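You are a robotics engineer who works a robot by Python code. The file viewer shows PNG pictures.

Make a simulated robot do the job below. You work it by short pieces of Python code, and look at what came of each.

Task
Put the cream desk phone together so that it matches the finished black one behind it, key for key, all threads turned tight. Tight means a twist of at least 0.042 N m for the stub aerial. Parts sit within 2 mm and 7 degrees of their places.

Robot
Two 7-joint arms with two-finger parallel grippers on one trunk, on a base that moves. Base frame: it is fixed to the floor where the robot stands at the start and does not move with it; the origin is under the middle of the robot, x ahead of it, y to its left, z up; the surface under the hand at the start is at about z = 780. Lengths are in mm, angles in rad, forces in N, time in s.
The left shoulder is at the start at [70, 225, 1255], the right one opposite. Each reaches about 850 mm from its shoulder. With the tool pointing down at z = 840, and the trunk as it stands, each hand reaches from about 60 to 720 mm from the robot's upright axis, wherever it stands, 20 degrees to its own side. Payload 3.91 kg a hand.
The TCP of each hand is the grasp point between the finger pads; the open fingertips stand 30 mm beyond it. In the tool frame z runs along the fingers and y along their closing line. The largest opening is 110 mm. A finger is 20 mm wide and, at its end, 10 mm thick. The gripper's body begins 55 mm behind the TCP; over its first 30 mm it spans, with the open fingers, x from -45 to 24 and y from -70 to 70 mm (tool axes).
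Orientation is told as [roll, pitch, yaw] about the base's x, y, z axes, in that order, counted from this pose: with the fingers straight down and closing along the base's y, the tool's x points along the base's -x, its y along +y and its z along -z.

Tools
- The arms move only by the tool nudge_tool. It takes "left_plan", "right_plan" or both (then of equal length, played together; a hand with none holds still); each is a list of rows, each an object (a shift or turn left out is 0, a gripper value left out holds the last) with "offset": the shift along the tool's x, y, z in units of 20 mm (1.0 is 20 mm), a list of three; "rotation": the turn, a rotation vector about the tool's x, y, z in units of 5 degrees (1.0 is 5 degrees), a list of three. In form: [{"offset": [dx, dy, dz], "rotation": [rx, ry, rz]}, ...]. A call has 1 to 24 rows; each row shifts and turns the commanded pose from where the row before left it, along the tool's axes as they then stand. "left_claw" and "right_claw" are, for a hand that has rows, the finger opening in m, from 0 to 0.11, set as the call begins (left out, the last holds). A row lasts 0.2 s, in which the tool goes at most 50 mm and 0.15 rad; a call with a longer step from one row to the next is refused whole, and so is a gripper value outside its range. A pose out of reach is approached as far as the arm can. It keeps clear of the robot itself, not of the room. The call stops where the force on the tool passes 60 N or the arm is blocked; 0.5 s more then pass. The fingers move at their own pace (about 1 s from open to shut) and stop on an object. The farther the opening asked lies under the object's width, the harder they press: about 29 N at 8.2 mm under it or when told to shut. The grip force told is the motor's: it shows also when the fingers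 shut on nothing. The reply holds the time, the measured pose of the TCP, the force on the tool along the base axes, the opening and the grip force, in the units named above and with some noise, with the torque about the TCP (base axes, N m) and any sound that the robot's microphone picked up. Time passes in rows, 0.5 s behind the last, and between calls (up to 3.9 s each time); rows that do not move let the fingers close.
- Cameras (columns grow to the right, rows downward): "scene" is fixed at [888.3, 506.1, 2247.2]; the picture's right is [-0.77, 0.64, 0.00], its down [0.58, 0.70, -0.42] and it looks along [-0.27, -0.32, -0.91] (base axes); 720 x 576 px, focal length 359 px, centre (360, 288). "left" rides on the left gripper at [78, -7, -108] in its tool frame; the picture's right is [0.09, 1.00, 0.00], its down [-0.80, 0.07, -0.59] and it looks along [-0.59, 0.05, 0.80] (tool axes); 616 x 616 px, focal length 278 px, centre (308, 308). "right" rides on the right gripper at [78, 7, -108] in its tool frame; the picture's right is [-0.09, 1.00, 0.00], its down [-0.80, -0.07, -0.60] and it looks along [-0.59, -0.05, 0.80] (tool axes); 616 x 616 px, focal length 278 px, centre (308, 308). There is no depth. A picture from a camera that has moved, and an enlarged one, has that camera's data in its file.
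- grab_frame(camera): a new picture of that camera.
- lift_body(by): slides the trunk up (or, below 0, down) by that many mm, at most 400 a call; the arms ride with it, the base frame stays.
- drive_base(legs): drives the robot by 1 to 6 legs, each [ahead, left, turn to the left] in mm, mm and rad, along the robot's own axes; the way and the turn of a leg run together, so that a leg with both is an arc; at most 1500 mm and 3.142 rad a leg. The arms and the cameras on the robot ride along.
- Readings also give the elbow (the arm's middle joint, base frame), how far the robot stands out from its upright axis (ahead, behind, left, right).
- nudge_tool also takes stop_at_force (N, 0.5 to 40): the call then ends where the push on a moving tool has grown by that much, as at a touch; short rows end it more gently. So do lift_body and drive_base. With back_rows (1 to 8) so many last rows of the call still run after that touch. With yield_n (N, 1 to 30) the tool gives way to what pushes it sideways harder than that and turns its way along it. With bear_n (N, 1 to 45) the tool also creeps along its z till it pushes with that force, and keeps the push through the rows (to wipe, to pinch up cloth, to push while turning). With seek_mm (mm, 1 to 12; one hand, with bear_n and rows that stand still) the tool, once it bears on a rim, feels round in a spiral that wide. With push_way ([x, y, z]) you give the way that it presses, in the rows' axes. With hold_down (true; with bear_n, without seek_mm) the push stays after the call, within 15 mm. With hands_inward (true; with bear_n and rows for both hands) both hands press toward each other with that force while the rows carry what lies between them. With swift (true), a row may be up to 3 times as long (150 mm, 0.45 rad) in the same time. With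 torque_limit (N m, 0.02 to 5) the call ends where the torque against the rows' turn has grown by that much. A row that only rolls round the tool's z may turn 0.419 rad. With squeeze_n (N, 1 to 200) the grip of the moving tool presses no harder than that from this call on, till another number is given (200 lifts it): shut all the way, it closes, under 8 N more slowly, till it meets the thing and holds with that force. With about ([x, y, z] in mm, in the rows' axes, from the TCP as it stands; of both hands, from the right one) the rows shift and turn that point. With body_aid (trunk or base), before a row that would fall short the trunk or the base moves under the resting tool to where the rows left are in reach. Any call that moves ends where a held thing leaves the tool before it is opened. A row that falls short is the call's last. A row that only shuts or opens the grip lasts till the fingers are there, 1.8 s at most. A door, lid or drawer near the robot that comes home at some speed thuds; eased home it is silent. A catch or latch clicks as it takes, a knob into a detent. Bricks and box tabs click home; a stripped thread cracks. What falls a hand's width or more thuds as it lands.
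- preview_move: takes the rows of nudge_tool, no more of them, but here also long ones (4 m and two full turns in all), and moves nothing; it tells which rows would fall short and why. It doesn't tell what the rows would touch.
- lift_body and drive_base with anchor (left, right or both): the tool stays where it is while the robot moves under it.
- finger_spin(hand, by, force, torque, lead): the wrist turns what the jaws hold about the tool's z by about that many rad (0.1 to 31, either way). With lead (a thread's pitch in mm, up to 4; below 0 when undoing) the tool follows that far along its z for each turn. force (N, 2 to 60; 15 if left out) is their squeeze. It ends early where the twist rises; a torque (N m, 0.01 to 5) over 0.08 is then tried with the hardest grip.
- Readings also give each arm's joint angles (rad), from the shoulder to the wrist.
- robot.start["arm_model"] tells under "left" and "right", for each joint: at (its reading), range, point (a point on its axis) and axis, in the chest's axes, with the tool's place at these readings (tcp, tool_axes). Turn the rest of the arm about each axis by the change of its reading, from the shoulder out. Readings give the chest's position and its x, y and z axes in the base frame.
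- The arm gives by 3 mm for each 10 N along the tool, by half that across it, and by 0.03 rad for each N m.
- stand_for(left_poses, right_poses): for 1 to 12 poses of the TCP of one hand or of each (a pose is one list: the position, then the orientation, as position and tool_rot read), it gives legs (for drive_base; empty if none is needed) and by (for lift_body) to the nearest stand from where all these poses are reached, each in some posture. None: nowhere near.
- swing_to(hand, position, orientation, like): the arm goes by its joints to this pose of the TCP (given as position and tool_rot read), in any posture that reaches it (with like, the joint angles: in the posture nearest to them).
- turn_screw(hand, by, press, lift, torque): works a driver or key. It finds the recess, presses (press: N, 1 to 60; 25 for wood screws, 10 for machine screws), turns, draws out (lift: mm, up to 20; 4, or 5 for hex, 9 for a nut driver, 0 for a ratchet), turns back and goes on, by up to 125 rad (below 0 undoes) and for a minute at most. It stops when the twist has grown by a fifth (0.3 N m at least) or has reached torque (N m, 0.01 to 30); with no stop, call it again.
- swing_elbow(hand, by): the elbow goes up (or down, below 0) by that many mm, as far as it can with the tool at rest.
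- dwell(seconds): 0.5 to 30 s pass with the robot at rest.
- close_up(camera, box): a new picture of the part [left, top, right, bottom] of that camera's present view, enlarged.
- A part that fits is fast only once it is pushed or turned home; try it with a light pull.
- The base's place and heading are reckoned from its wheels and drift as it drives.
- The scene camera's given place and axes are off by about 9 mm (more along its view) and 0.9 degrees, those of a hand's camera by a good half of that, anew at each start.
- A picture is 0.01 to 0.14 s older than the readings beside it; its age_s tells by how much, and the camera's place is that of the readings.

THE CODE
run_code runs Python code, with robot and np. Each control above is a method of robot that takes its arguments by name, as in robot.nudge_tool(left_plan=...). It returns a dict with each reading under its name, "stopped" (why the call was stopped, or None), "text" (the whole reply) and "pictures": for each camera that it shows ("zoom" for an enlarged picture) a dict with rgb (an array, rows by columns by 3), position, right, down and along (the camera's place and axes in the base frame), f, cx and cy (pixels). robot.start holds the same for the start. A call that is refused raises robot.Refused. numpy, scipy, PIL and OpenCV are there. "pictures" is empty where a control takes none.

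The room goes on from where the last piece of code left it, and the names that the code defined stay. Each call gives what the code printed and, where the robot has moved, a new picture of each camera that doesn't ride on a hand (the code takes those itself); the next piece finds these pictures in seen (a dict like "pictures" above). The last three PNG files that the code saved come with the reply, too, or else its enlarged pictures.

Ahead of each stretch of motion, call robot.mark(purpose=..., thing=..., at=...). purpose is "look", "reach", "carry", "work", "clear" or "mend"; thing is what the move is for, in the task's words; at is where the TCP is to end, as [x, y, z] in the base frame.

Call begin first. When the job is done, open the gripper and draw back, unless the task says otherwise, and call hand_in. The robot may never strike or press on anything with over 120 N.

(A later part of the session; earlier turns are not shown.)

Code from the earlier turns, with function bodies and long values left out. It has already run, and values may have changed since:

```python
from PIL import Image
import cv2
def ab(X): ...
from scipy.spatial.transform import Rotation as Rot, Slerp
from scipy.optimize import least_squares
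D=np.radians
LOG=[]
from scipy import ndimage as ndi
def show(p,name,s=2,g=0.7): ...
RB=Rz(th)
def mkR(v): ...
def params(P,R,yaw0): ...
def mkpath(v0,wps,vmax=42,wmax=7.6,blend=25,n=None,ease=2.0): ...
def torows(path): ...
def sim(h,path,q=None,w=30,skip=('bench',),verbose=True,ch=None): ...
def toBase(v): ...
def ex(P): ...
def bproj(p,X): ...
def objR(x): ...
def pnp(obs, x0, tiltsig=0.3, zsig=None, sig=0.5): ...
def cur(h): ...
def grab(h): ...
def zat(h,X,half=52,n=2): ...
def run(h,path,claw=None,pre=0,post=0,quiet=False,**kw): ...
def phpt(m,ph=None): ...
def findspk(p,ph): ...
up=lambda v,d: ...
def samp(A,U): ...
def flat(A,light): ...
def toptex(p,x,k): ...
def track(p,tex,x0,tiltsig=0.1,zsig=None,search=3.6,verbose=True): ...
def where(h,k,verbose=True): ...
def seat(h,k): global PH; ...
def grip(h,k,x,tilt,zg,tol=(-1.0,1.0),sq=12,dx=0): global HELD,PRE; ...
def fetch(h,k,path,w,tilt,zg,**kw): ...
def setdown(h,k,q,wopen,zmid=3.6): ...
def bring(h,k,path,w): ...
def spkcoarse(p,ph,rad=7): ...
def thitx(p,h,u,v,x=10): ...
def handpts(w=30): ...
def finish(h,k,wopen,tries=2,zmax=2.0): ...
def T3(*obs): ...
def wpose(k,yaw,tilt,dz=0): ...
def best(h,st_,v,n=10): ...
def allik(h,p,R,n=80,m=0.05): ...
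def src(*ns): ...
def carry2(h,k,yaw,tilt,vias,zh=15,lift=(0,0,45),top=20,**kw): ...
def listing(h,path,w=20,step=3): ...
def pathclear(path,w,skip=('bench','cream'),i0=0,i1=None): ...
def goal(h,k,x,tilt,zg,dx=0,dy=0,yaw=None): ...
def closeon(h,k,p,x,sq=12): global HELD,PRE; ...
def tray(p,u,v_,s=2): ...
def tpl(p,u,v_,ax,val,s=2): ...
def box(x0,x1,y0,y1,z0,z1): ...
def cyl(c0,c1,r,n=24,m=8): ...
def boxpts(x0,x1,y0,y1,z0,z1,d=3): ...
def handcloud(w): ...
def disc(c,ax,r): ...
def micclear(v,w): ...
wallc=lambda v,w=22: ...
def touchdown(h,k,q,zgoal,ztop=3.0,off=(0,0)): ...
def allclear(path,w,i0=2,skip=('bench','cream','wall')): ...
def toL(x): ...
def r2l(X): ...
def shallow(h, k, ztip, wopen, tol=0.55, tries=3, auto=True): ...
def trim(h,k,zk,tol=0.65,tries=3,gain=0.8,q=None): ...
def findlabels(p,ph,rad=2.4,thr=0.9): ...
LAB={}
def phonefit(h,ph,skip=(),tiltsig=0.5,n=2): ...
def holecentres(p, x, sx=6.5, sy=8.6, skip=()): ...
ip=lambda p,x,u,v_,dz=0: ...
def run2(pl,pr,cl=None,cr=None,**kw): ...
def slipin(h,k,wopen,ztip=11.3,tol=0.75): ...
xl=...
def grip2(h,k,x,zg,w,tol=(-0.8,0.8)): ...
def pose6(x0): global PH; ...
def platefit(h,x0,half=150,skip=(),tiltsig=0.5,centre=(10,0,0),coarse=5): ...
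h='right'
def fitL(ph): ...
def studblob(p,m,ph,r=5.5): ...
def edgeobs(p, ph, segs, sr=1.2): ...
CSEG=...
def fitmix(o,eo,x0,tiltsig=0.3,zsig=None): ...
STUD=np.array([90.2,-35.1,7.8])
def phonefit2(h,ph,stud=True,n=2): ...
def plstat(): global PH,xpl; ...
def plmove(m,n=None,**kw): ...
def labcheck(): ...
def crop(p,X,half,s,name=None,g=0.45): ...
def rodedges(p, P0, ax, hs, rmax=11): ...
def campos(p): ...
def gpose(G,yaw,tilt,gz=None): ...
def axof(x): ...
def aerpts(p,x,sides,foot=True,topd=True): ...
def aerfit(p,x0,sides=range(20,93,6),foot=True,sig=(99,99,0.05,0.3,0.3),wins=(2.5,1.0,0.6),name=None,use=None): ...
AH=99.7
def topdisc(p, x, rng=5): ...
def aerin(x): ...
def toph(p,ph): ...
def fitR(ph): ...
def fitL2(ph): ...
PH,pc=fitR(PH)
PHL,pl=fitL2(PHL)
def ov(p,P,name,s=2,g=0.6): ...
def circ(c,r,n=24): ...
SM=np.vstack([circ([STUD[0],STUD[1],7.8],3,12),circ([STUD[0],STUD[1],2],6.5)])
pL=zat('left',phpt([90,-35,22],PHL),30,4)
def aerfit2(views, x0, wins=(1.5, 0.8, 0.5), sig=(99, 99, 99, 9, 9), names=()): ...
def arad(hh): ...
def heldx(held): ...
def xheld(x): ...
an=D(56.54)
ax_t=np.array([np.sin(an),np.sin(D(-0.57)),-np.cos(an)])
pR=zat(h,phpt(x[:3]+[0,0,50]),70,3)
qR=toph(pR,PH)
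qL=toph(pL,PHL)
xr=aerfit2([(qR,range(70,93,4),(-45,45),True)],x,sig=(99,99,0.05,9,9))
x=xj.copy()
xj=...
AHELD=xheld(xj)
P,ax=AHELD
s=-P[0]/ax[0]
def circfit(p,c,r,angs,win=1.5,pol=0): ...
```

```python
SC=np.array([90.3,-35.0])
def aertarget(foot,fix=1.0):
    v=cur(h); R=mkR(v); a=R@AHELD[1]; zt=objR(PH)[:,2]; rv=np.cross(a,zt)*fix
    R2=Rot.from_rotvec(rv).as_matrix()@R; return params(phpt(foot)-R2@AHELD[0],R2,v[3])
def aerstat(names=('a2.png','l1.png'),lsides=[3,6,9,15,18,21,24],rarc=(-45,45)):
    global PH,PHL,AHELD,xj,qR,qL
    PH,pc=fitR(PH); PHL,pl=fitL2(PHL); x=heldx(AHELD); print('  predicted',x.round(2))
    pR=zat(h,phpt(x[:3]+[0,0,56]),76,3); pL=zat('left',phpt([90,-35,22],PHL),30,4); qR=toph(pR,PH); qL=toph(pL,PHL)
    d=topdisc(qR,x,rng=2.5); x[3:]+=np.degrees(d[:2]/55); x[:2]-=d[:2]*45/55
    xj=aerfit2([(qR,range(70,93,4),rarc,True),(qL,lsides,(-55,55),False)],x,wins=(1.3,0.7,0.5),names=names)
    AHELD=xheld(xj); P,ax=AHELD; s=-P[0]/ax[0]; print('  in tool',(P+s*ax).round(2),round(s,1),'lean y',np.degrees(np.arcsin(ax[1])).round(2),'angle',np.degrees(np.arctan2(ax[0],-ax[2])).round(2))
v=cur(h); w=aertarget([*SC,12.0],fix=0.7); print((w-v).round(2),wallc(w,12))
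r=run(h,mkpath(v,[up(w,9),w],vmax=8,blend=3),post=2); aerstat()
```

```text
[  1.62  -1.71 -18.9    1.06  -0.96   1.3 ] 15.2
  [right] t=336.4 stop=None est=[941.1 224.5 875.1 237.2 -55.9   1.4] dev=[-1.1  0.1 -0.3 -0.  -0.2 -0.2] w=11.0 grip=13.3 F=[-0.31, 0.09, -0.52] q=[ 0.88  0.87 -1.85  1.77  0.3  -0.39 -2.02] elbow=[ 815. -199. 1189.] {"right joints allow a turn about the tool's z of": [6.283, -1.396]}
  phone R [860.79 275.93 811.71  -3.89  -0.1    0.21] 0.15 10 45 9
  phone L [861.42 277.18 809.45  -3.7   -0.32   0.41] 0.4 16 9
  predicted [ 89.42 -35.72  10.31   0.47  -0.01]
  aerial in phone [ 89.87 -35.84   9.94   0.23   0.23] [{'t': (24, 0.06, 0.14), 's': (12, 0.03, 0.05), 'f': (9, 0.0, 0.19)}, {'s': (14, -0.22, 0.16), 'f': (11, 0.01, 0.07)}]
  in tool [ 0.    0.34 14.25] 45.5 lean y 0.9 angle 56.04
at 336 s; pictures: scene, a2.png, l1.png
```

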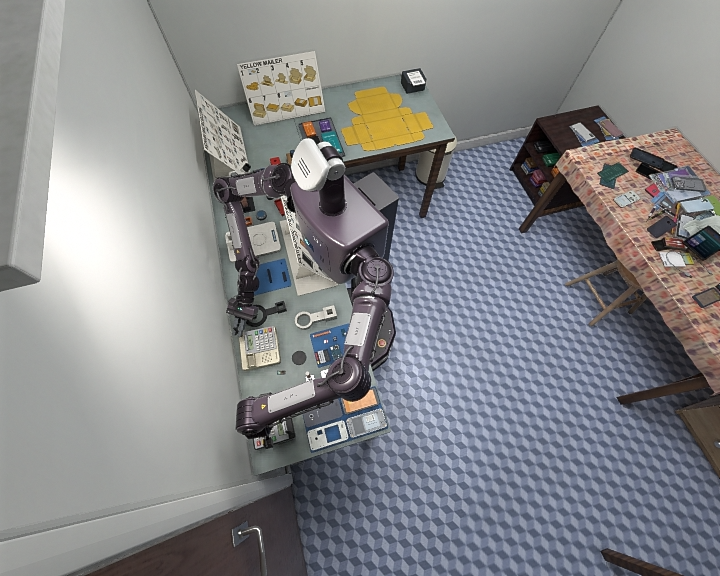

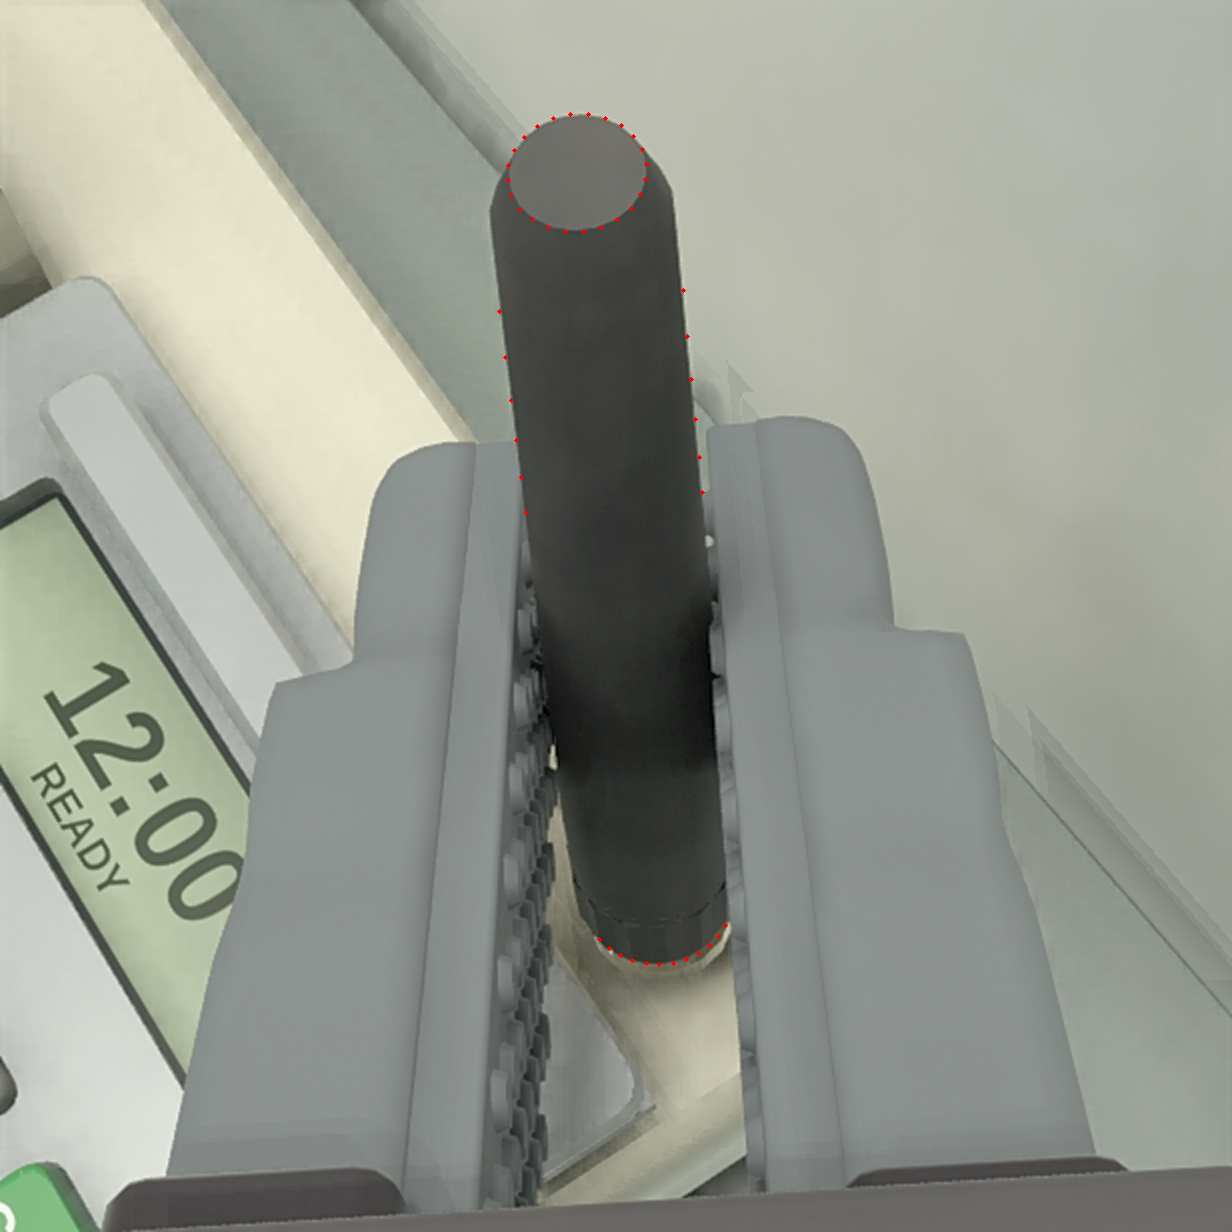

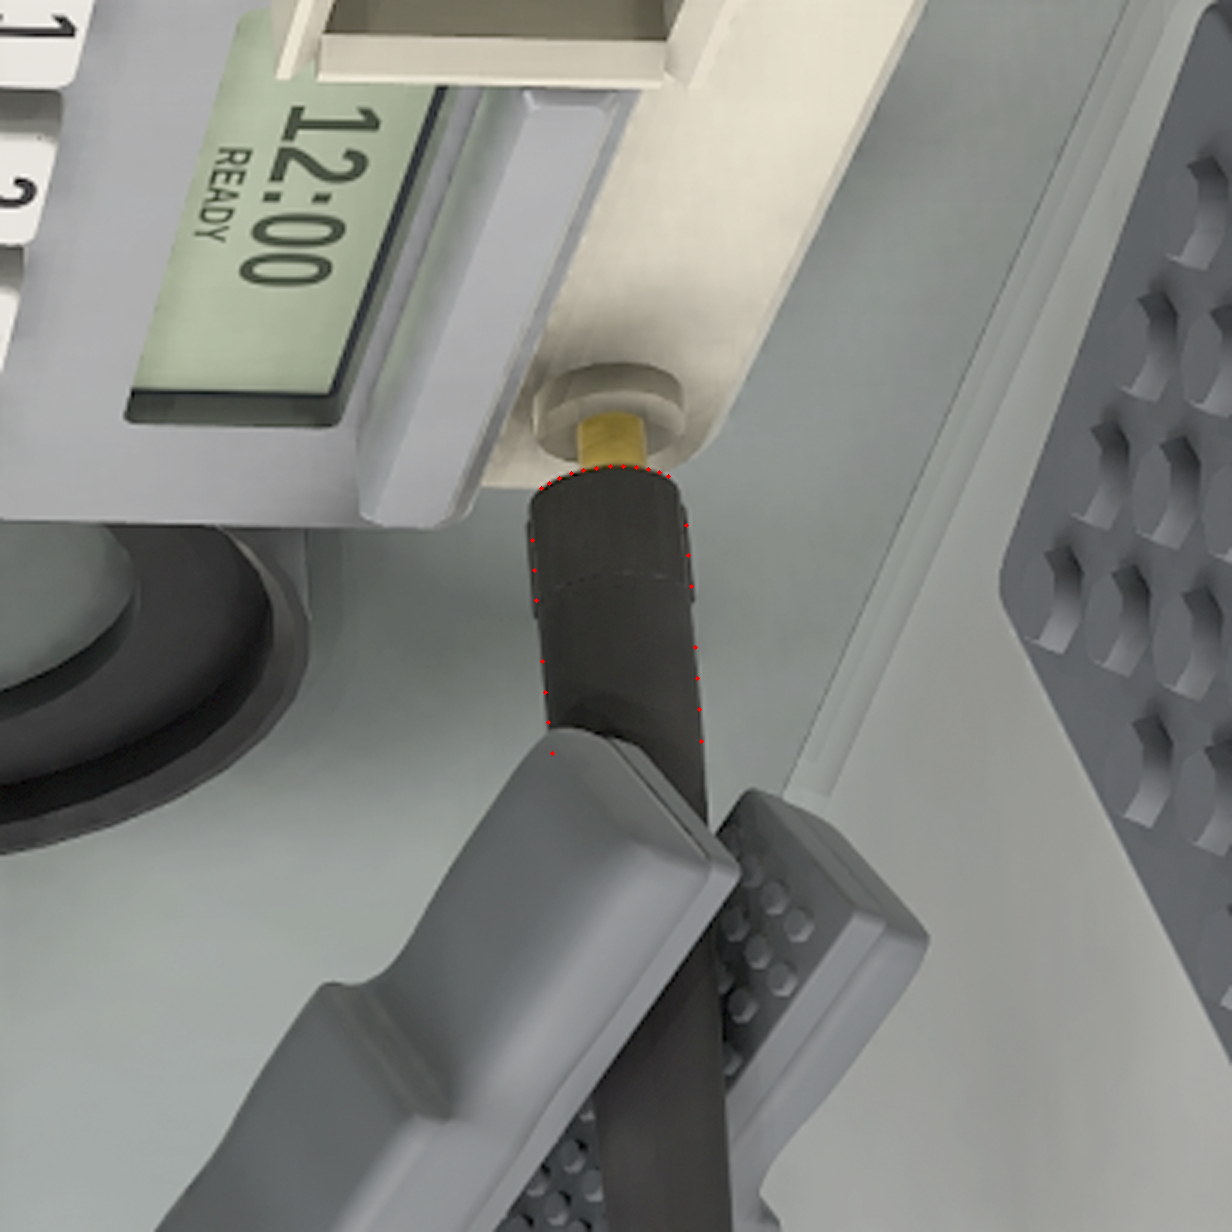

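```python
PHL0=np.array([861.42,278.14,810.11,-3.7,-0.08,0.17]); PHL=PHL0.copy()
def aerstat(names=('a2.png','l1.png'),lsides=[3,6,9,15,18,21],rarc=(-45,45),z=None):
    global PH,AHELD,xj,qR,qL
    PH,pc=fitR(PH); x=heldx(AHELD); print('  predicted',x.round(2))
    if z is not None: x[2]=z
    pR=zat(h,phpt(x[:3]+[0,0,56]),76,3); pL=zat('left',phpt([90,-35,22],PHL),30,4); qR=toph(pR,PH); qL=toph(pL,PHL)
    d=topdisc(qR,x,rng=2.5); x[3:]+=np.degrees(d[:2]/55); x[:2]-=d[:2]*45/55
    xj=aerfit2([(qR,range(70,93,4),rarc,True),(qL,lsides,(-55,55),False)],x,wins=(1.3,0.7,0.5),names=names)
    AHELD=xheld(xj); P,ax=AHELD; s=-P[0]/ax[0]; print('  in tool',(P+s*ax).round(2),round(s,1),'lean y',np.degrees(np.arcsin(ax[1])).round(2),'angle',np.degrees(np.arctan2(ax[0],-ax[2])).round(2))
aerstat(names=())
v=cur(h); w=aertarget([*SC,6.0],fix=0); print((w-v).round(2))
w1=w.copy(); w1[2]=v[2]-0.2
r=run(h,mkpath(v,[w1,w],vmax=1.2,blend=0.3),post=2,stop_at_force=3); print(r[h+'_torque'],r.get('heard')); aerstat()
```

```text
phone R [860.79 275.92 811.74  -3.89  -0.1    0.2 ] 0.15 10 45 9
  predicted [ 89.86 -35.84   9.9    0.24   0.22]
  aerial in phone [ 89.53 -35.7   10.19   0.39   0.02] [{'t': (24, 0.06, 0.13), 's': (12, 0.05, 0.09), 'f': (8, 0.05, 0.08)}, {'s': (12, -0.19, 0.17), 'f': (12, 0.02, 0.11)}]
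  in tool [ 0.    0.16 14.09] 45.3 lean y 1.13 angle 55.94
[ 0.83  0.66 -4.19  0.   -0.    0.  ]
  [right] t=338.2 stop=stopped in row 7 (right hand): the force on the tool changed by as much as was asked; the commanded pose now lies on the row's line, as far along as the tool got est=[941.5 225.6 870.6 237.1 -56.1   1.2] dev=[-0.5  0.4 -0.4 -0.1 -0.1 -0.2] w=11.0 grip=12.9 F=[-1.3, 1.1, -0.5] q=[ 0.88  0.86 -1.85  1.75  0.3  -0.38 -2.02] elbow=[ 819. -195. 1188.] {"right joints allow a turn about the tool's z of": [6.283, -1.396], 'stopped in row 7 (right hand)': "the force on the tool changed by as much as was asked; the commanded pose now lies on the row's line, as far along as the tool got"}
[0.04, 0.05, 0.02] None
  phone R [860.4  276.38 810.11  -3.86  -0.16   0.33] 0.17 10 45 9
  predicted [ 90.14 -34.93   7.26   0.49  -0.02]
  aerial in phone [ 90.79 -35.06   7.33  -0.18  -0.14] [{'t': (24, 0.08, 0.14), 's': (12, 0.06, 0.07), 'f': (9, -0.04, 0.17)}, {'s': (12, -0.22, 0.13), 'f': (12, 0.04, 0.07)}]
  in tool [ 0.    0.38 13.93] 45.3 lean y 0.61 angle 55.5
at 338 s; pictures: scene, a2.png, l1.png
```

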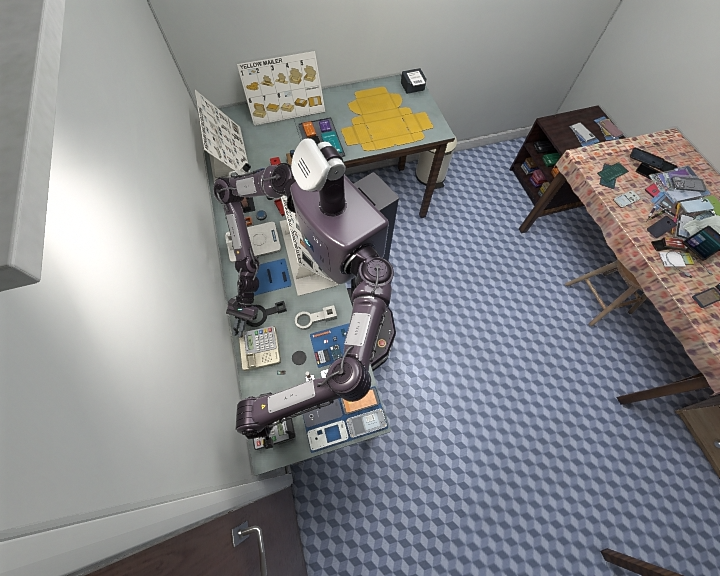

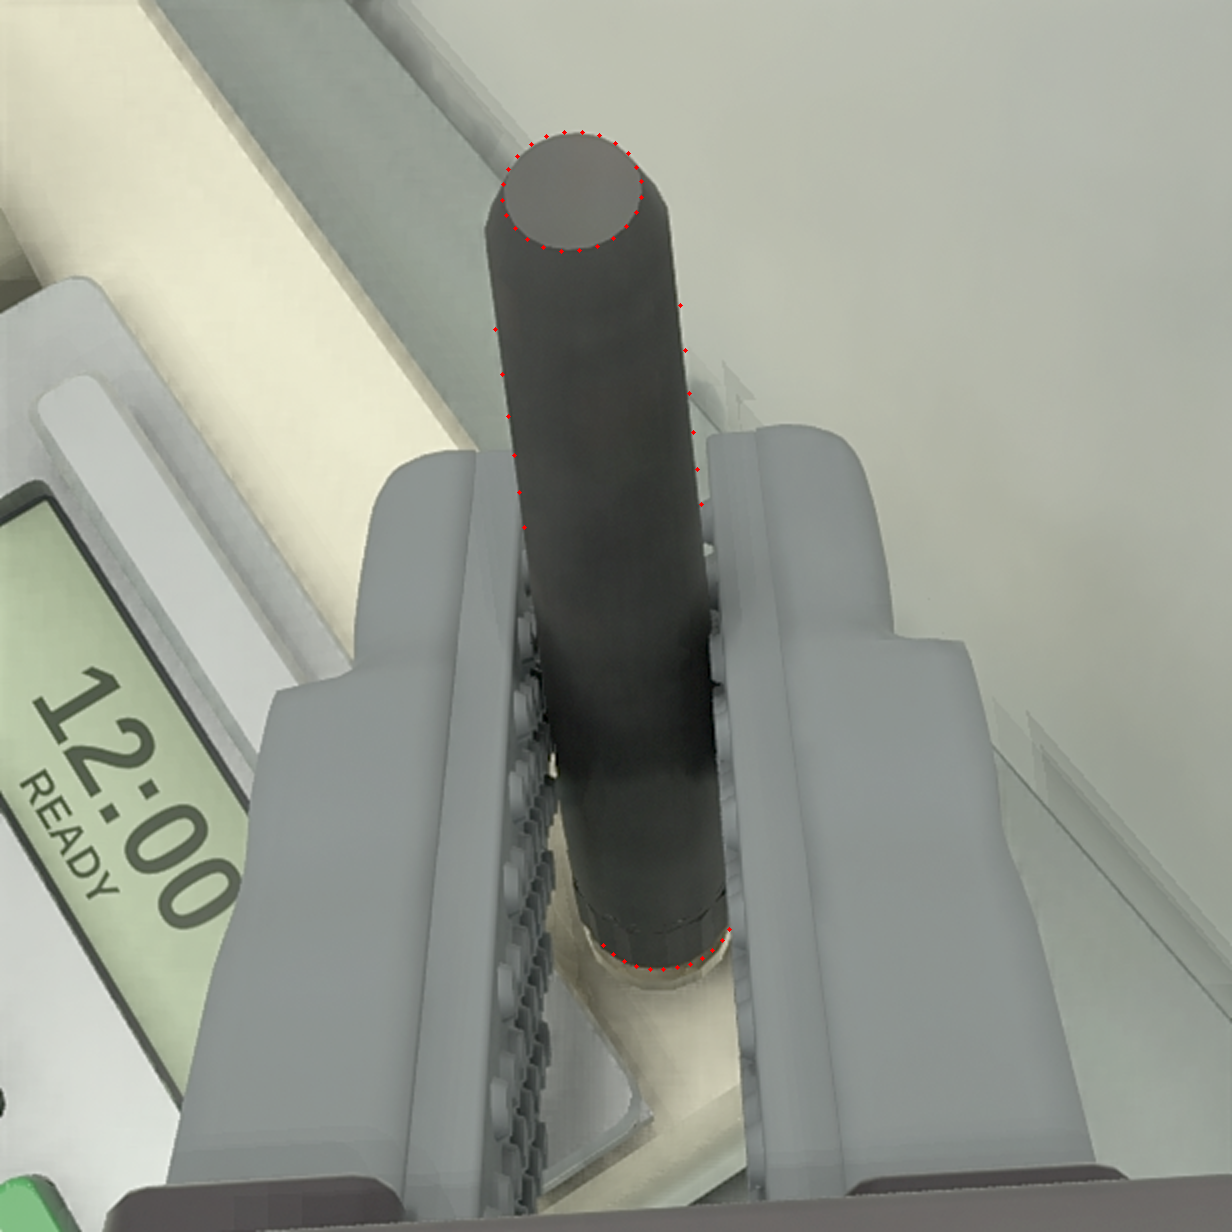

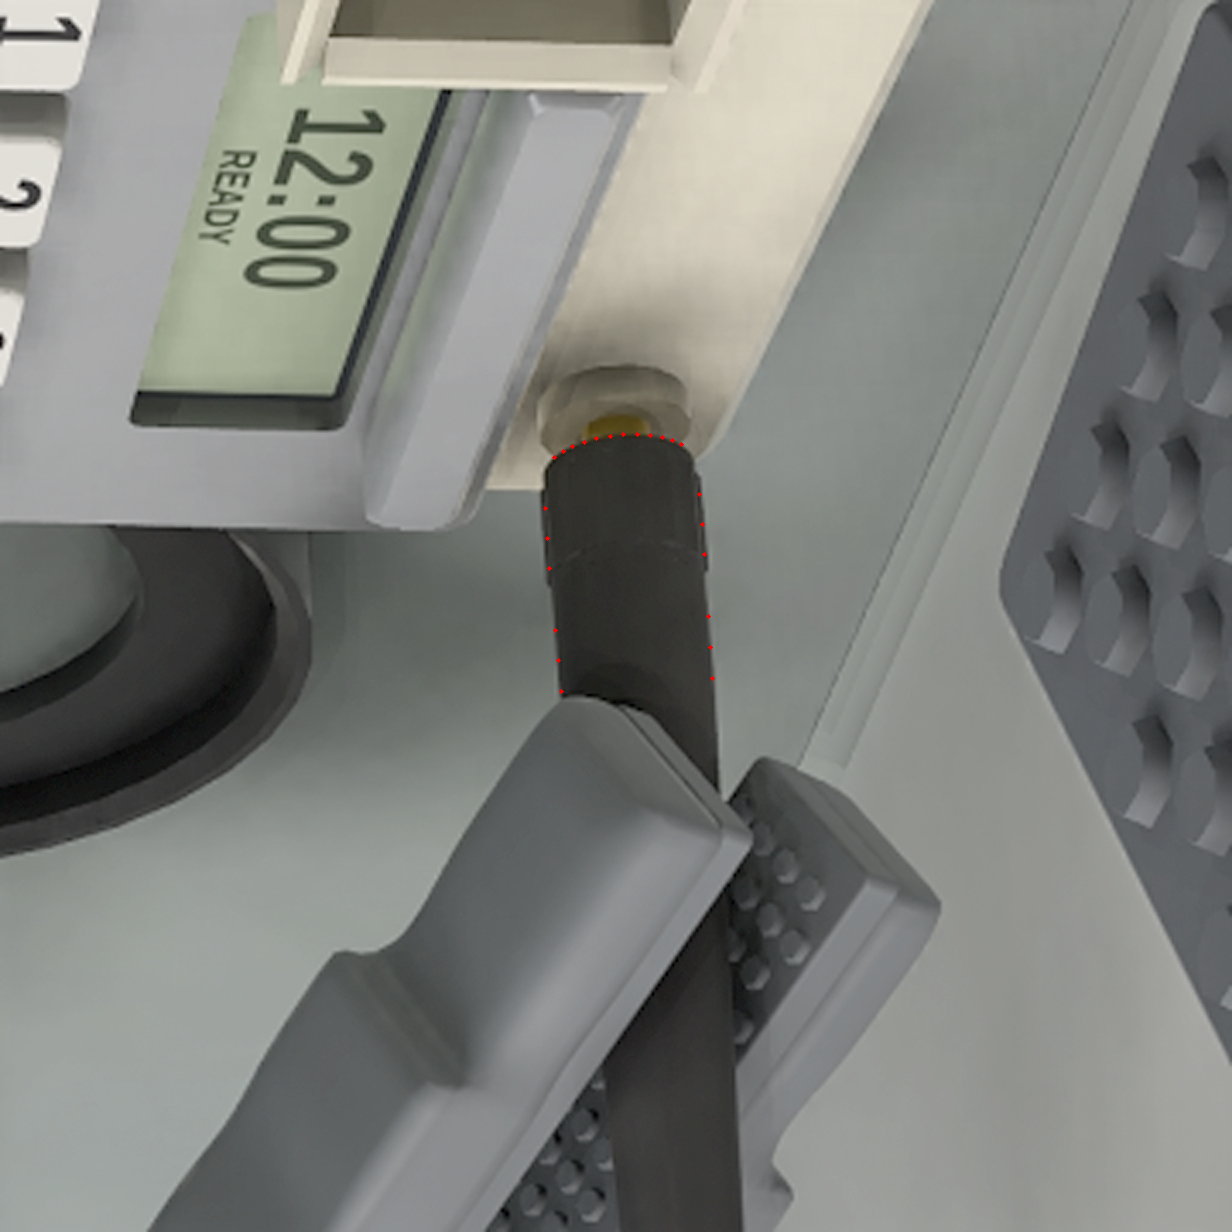

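```python
g_=robot.grab_frame(camera='left'); print([k for k in g_ if k!='pictures']); print(g_['text'][:600])
g2=robot.grab_frame(camera='left'); print(g2['text'][:600])
print([ (l[1][h+'_force'],l[1][h+'_torque']) for l in LOG[-8:]])
```

```text
['stopped', 'text', 'taken']
taken
taken
[([-0.3, -0.4, 0.6], [-0.02, 0.02, -0.02]), ([-0.3, 0.7, -0.1], [0.0, 0.04, 0.0]), ([0.7, 0.3, 0.1], [-0.02, 0.02, 0.03]), ([-0.1, 0.4, -0.4], [-0.01, 0.0, -0.04]), ([-0.2, 0.1, 1.5], [0.04, -0.03, -0.03]), ([0.1, 0.6, 0.4], [-0.02, 0.01, 0.0]), ([-0.4, 0.0, -0.5], [0.0, -0.03, 0.04]), ([-1.3, 1.1, -0.5], [0.04, 0.05, 0.02])]
at 338 s; pictures: none, as the robot has not moved
```

```python
LREF=None
def regL(pL):
    # shift of the left picture against a reference (the resting left arm sways a little)
    global LREF
    G=ndi.gaussian_filter(pL['rgb'].astype(np.float32).mean(2),1.0)
    if LREF is None: LREF=G; return np.zeros(2)
    T=LREF[20:215,70:225]; m=cv2.matchTemplate(G[0:245,40:255],T,cv2.TM_CCOEFF_NORMED); j,i=np.unravel_index(m.argmax(),m.shape)
    sub=lambda a,b,c:0.5*(a-c)/(a-2*b+c)
    try: return np.array([i-30+sub(*m[j,i-1:i+2]),j-20+sub(*m[j-1:j+2,i])])
    except Exception: return np.array([i-30.,j-20.])
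LBOX=None
def lpic():
    pL=zat('left',phpt([90,-35,22],PHL0),30,4); d=regL(pL); pL['cx']=pL['cx']+d[0]+LOFF[0]; pL['cy']=pL['cy']+d[1]+LOFF[1]; return pL,d
LOFF=np.array([2.5,1.3])
pL,d=lpic(); ov(toph(pL,PHL0),np.vstack([circ([*SC,3],6.5),circ([*SC,0],6.5)]),'l1.png')
def aerstat(names=('a2.png','l1.png'),lsides=[3,6,9,15,18,21],rarc=(-45,45),z=None):
    global PH,AHELD,xj,qR,qL
    PH,pc=fitR(PH); x=heldx(AHELD); print('  predicted',x.round(2))
    if z is not None: x[2]=z
    pR=zat(h,phpt(x[:3]+[0,0,56]),76,3); pL,dl=lpic(); qR=toph(pR,PH); qL=toph(pL,PHL0); print('  left shift',dl.round(1))
    d=topdisc(qR,x,rng=2.5); x[3:]+=np.degrees(d[:2]/55); x[:2]-=d[:2]*45/55
    xj=aerfit2([(qR,range(70,93,4),rarc,True),(qL,lsides,(-55,55),False)],x,wins=(1.3,0.7,0.5),names=names)
    AHELD=xheld(xj); P,ax=AHELD; s=-P[0]/ax[0]; print('  in tool',(P+s*ax).round(2),round(s,1),'lean y',np.degrees(np.arcsin(ax[1])).round(2),'angle',np.degrees(np.arctan2(ax[0],-ax[2])).round(2))
aerstat(names=())
GT=np.array([0,0.15,14.0])
def arc(v,dyaw,d=(0,0,0),n=None,wmax=6,ease=1.5):
    G=v[:3]+mkR(v)@GT; s=mkpath(np.zeros(6),[[0,0,0,dyaw,0,0]],wmax=wmax,n=n,ease=ease)[:,3]/dyaw; out=[]
    for u in s: w=v.copy(); w[3]+=u*dyaw; w[:3]=G+u*np.array(d,float)-mkR(w)@GT; out.append(w)
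    return np.array(out)
def twist(r):
    v=cur(h); F=np.array(r[h+'_force'])@RB; T=np.array(r[h+'_torque'])@RB; a=mkR(v)@GT/1000; return round(float((T-np.cross(a,F))[2]),3)
def rep(r): print('  F',(np.array(r.get(h+'_mean force',r[h+'_force']))@RB).round(1),'T',(np.array(r[h+'_torque'])@RB).round(2),'twist',twist(r),'heard',r.get('heard'),'stop',r['stopped'],'w',r[h+'_width'],'yaw',cur(h)[3].round(1))
robot.mark(purpose='work',thing='stub aerial',at=[float(x) for x in toBase(cur(h))[:3]])
pth=arc(cur(h),-28,(0,0,-1.0),wmax=5); r=run(h,pth,post=2,quiet=True); rep(r); aerstat()
```

```text
phone R [860.4  276.38 810.11  -3.86  -0.17   0.33] 0.16 10 45 9
  predicted [ 90.79 -35.06   7.32  -0.18  -0.14]
  left shift [-0. -0.]
  aerial in phone [ 90.33 -34.78   7.23   0.13  -0.28] [{'t': (24, 0.08, 0.14), 's': (12, 0.03, 0.04), 'f': (9, 0.09, 0.3)}, {'s': (12, -0.21, 0.16), 'f': (12, -0.01, 0.08)}]
  in tool [ 0.    0.1  13.98] 45.3 lean y 0.95 angle 55.53
  F [0.5 2.3 2.4] T [ 0.1  -0.04  0.01] twist -0.012 heard None stop None w 11.0 yaw 209.1
  phone R [860.58 276.44 809.66  -3.74  -0.01   0.4 ] 0.12 1 39 9
  predicted [ 90.29 -34.97   7.11  -0.34  -0.1 ]
  left shift [-0.7  0.2]
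  aerial in phone [ 90.36 -35.     7.01  -0.24  -0.15] [{'t': (24, 0.06, 0.13), 's': (12, 0.02, 0.1), 'f': (9, 0.04, 0.19)}, {'s': (12, -0.16, 0.16), 'f': (12, -0.0, 0.09)}]
  in tool [ 0.    0.23 14.09] 45.4 lean y 1.05 angle 55.6
at 340 s; pictures: scene, a2.png, l1.png
```

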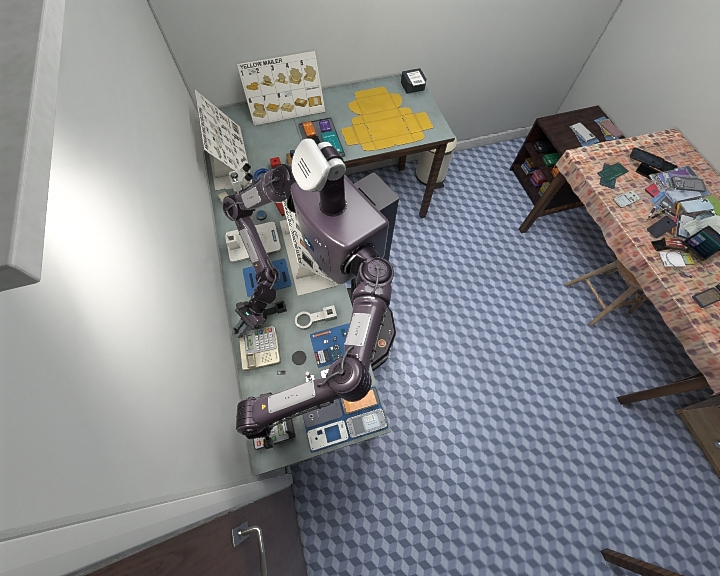

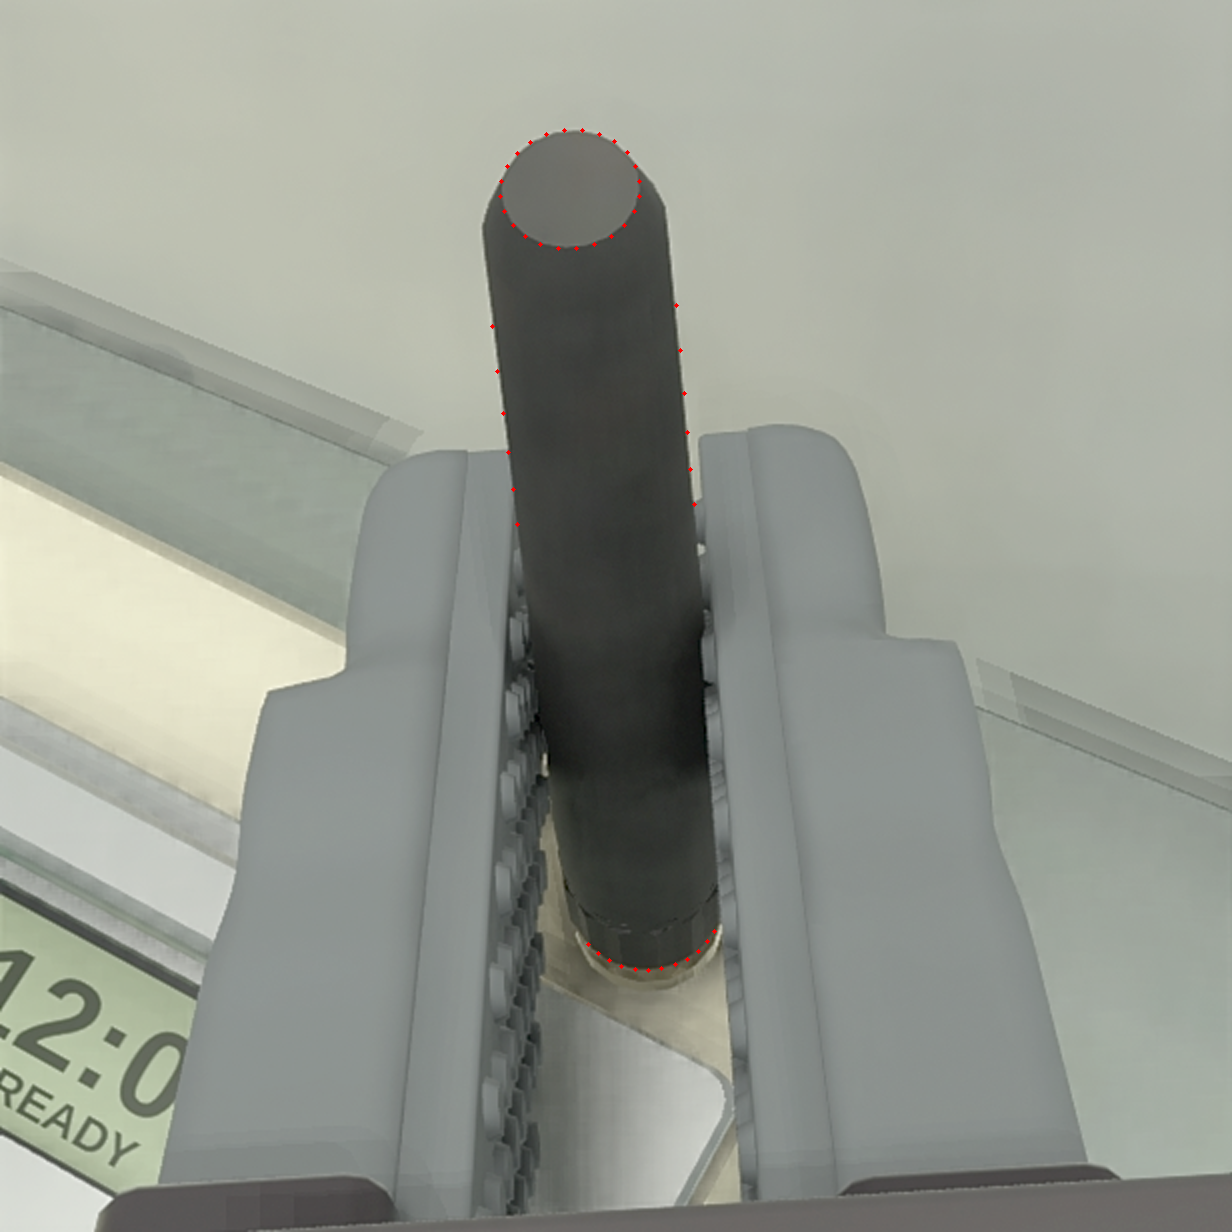

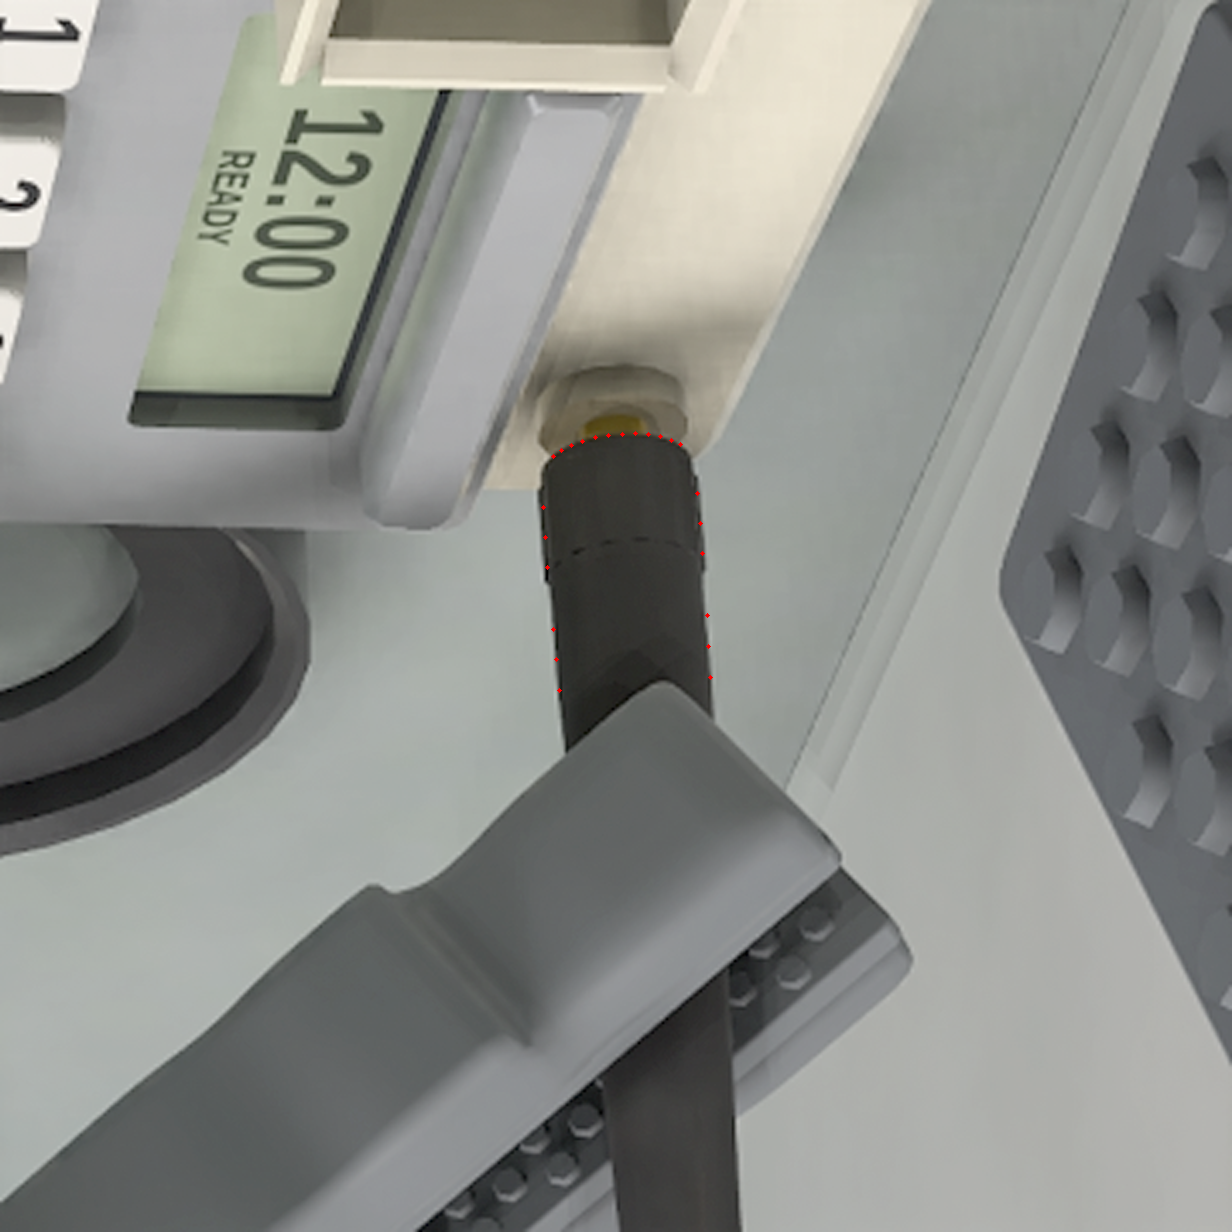

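```python
def ease(r,k=5.,fz=1.5,kz=3.5):
    F=np.array(r.get(h+'_mean force',r[h+'_force']))@RB; return np.array([F[0]/k,F[1]/k,(F[2]-fz)/kz])
d=ease(r)+[0,0.3,-0.25]; pth=arc(cur(h),-42,d,wmax=6); sim(h,pth,w=12,skip=('bench','cream','wall')); r=run(h,pth,post=2,quiet=True); rep(r); print(r[h+'_joint angles'],ab(r[h+'_elbow']))
p=grab(h); show(p,'a1.png',s=1.5); pL,dl=lpic(); show(pL,'l1.png',s=1.5)
```

```text
right: rows 9, ikfail [], arm (54.7, 'card11', 15)@3, hand (51.0, 'cradle', 0)@9, self 93, end q [ 0.84  0.16 -2.01  1.28  1.32 -1.67 -2.1 ] elbow [ 806.    0. 1118.]
  F [-1.4 -2.2  2.6] T [-0.01  0.02 -0.07] twist -0.039 heard None stop None w 11.0 yaw 167.2
[0.871, 0.178, -2.037, 1.325, 1.22, -1.705, -1.986] [ 815.   -4. 1124.]
at 343 s; pictures: scene, a1.png, l1.png
```

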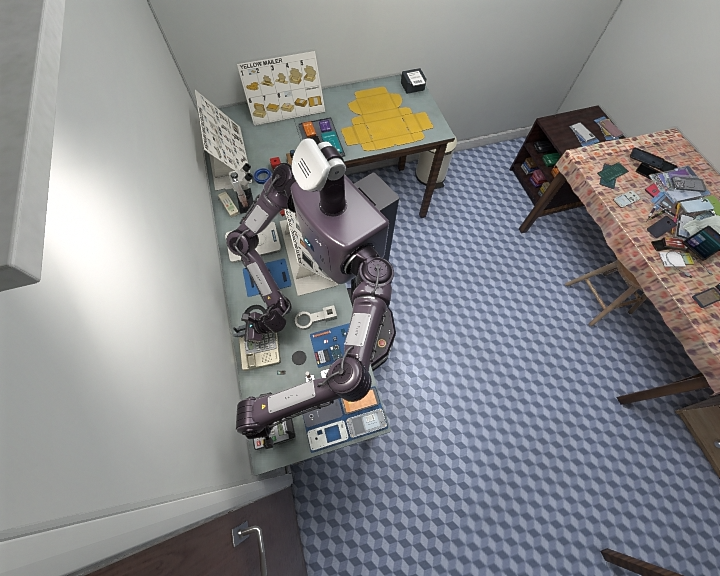

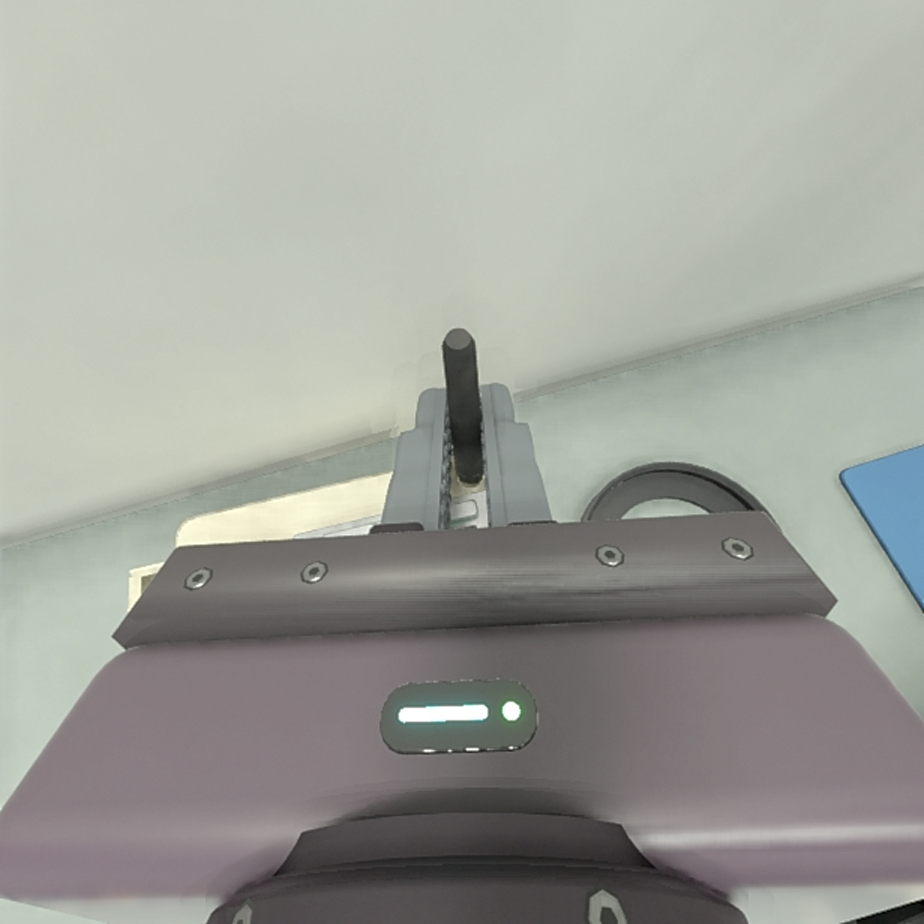

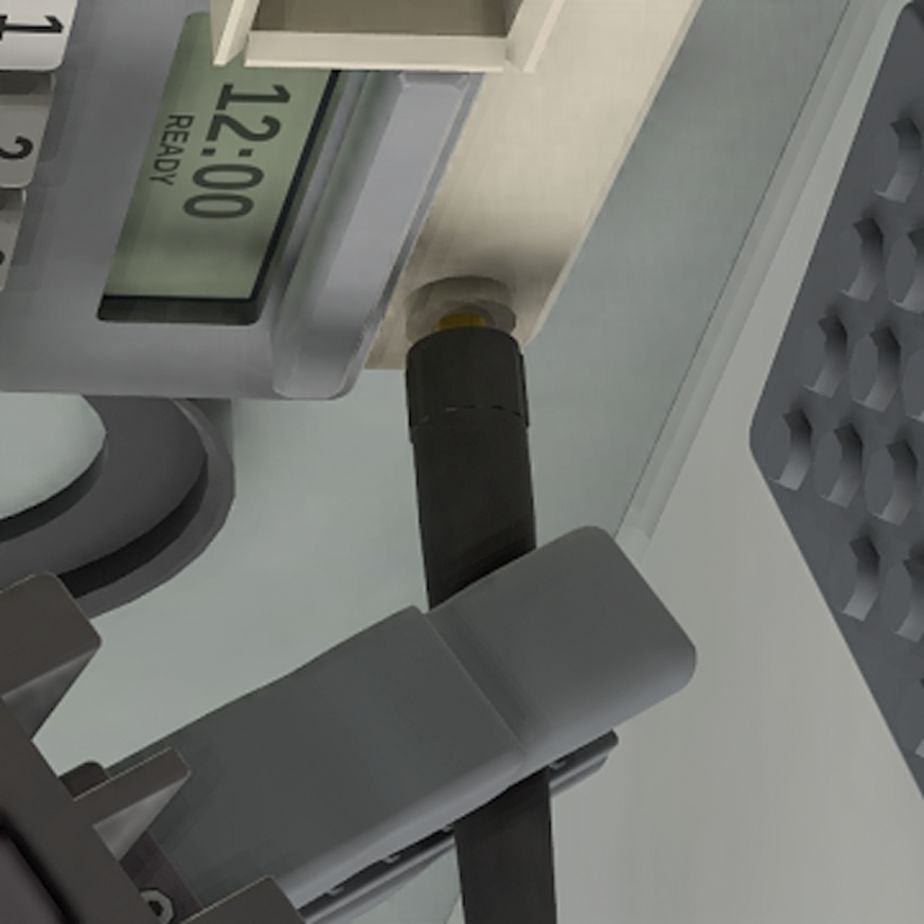

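```python
def footL(name=None,z=None):
    global xl
    pL,dl=lpic(); q=toph(pL,PHL0); x=np.r_[SC,xl[2] if z is None else z,0,0]
    xl=aerfit2([(q,[3,6,9,15,18,21],(-55,55),False)],x,wins=(1.3,0.7,0.5),sig=(99,0.01,99,2,0.01),names=(name,) if name else ()); print('  left shift',dl.round(1)); return xl
xl=np.r_[SC,7,0,0]; footL()
d=ease(r)+[0,0,-0.2]; pth=arc(cur(h),-41,d,wmax=6); sim(h,pth,w=12,skip=('bench','cream','wall')); print(min(wallc(v,19) for v in pth)); print(robot.preview_move(right_plan=torows(pth))['text'])
```

```text
aerial in phone [ 90.16 -35.     7.01  -0.21  -0.  ] [{'s': (12, -0.17, 0.13), 'f': (12, -0.02, 0.05)}]
  left shift [0.6 1.2]
right: rows 9, ikfail [], arm (64.0, 'cream', 16)@6, hand (30.6, 'cradle', 42)@9, self 48, end q [ 0.77 -0.19 -1.71  0.63  1.07 -1.99 -1.75] elbow [ 753.   94. 1114.]
11.6
every row is in reach
at 343 s; pictures: scene, 1878_zoom.png, 1879_zoom.png, 1880_zoom.png
```

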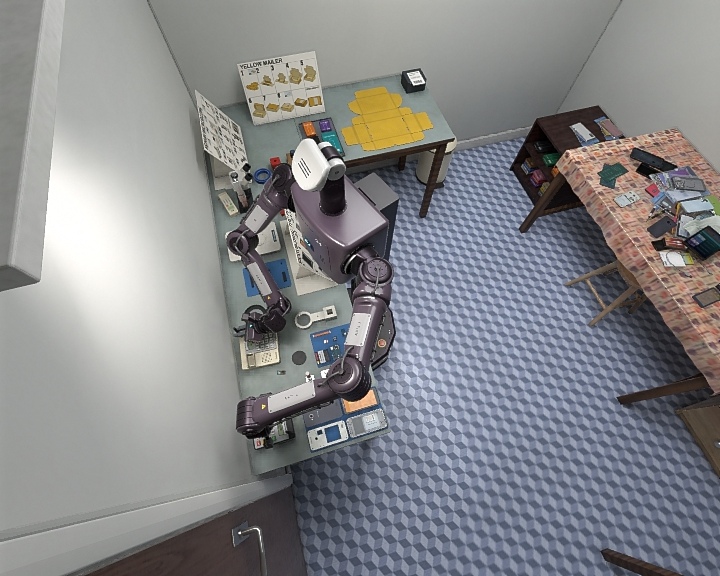

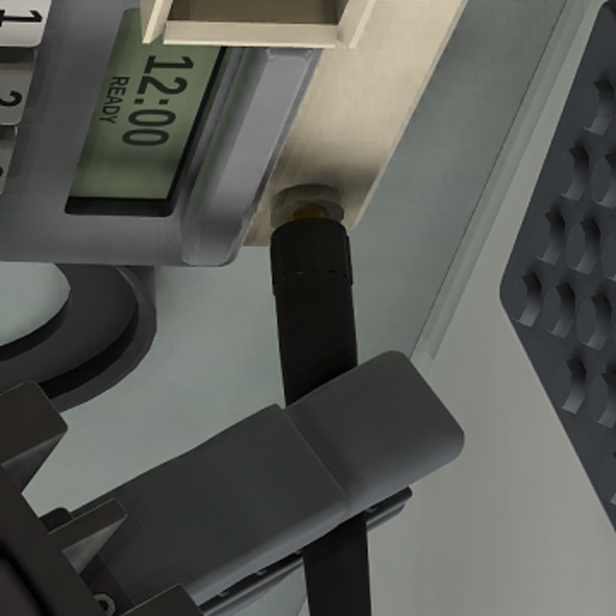

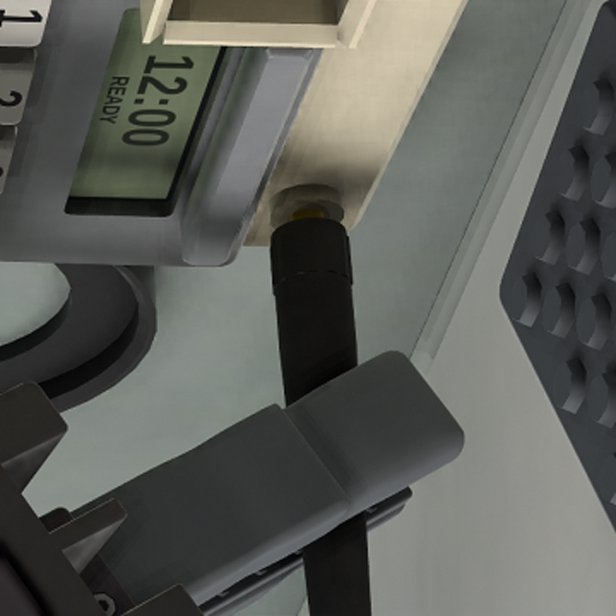

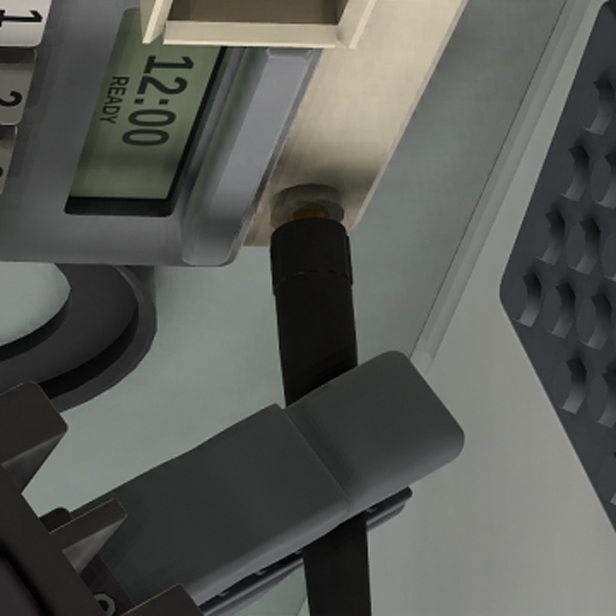

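```python
d=ease(r,fz=2.5)+[0,0,-0.1]; pth=arc(cur(h),-38,d,wmax=6); r=run(h,pth,post=2,quiet=True); rep(r); print(r[h+'_joint angles'],ab(r[h+'_elbow']))
p=grab(h); show(p,'a1.png',s=1.2); pL=zat('left',phpt([90,-35,22],PHL0),30,2); show(pL,'l1.png',s=1.2)
```

```text
F [-0.3 -1.1  4.1] T [-0.   -0.02  0.01] twist 0.014 heard None stop None w 11.0 yaw 129.2
[0.787, -0.131, -1.765, 0.756, 1.051, -2.025, -1.73] [ 768.   78. 1118.]
at 345 s; pictures: scene, a1.png, l1.png
```

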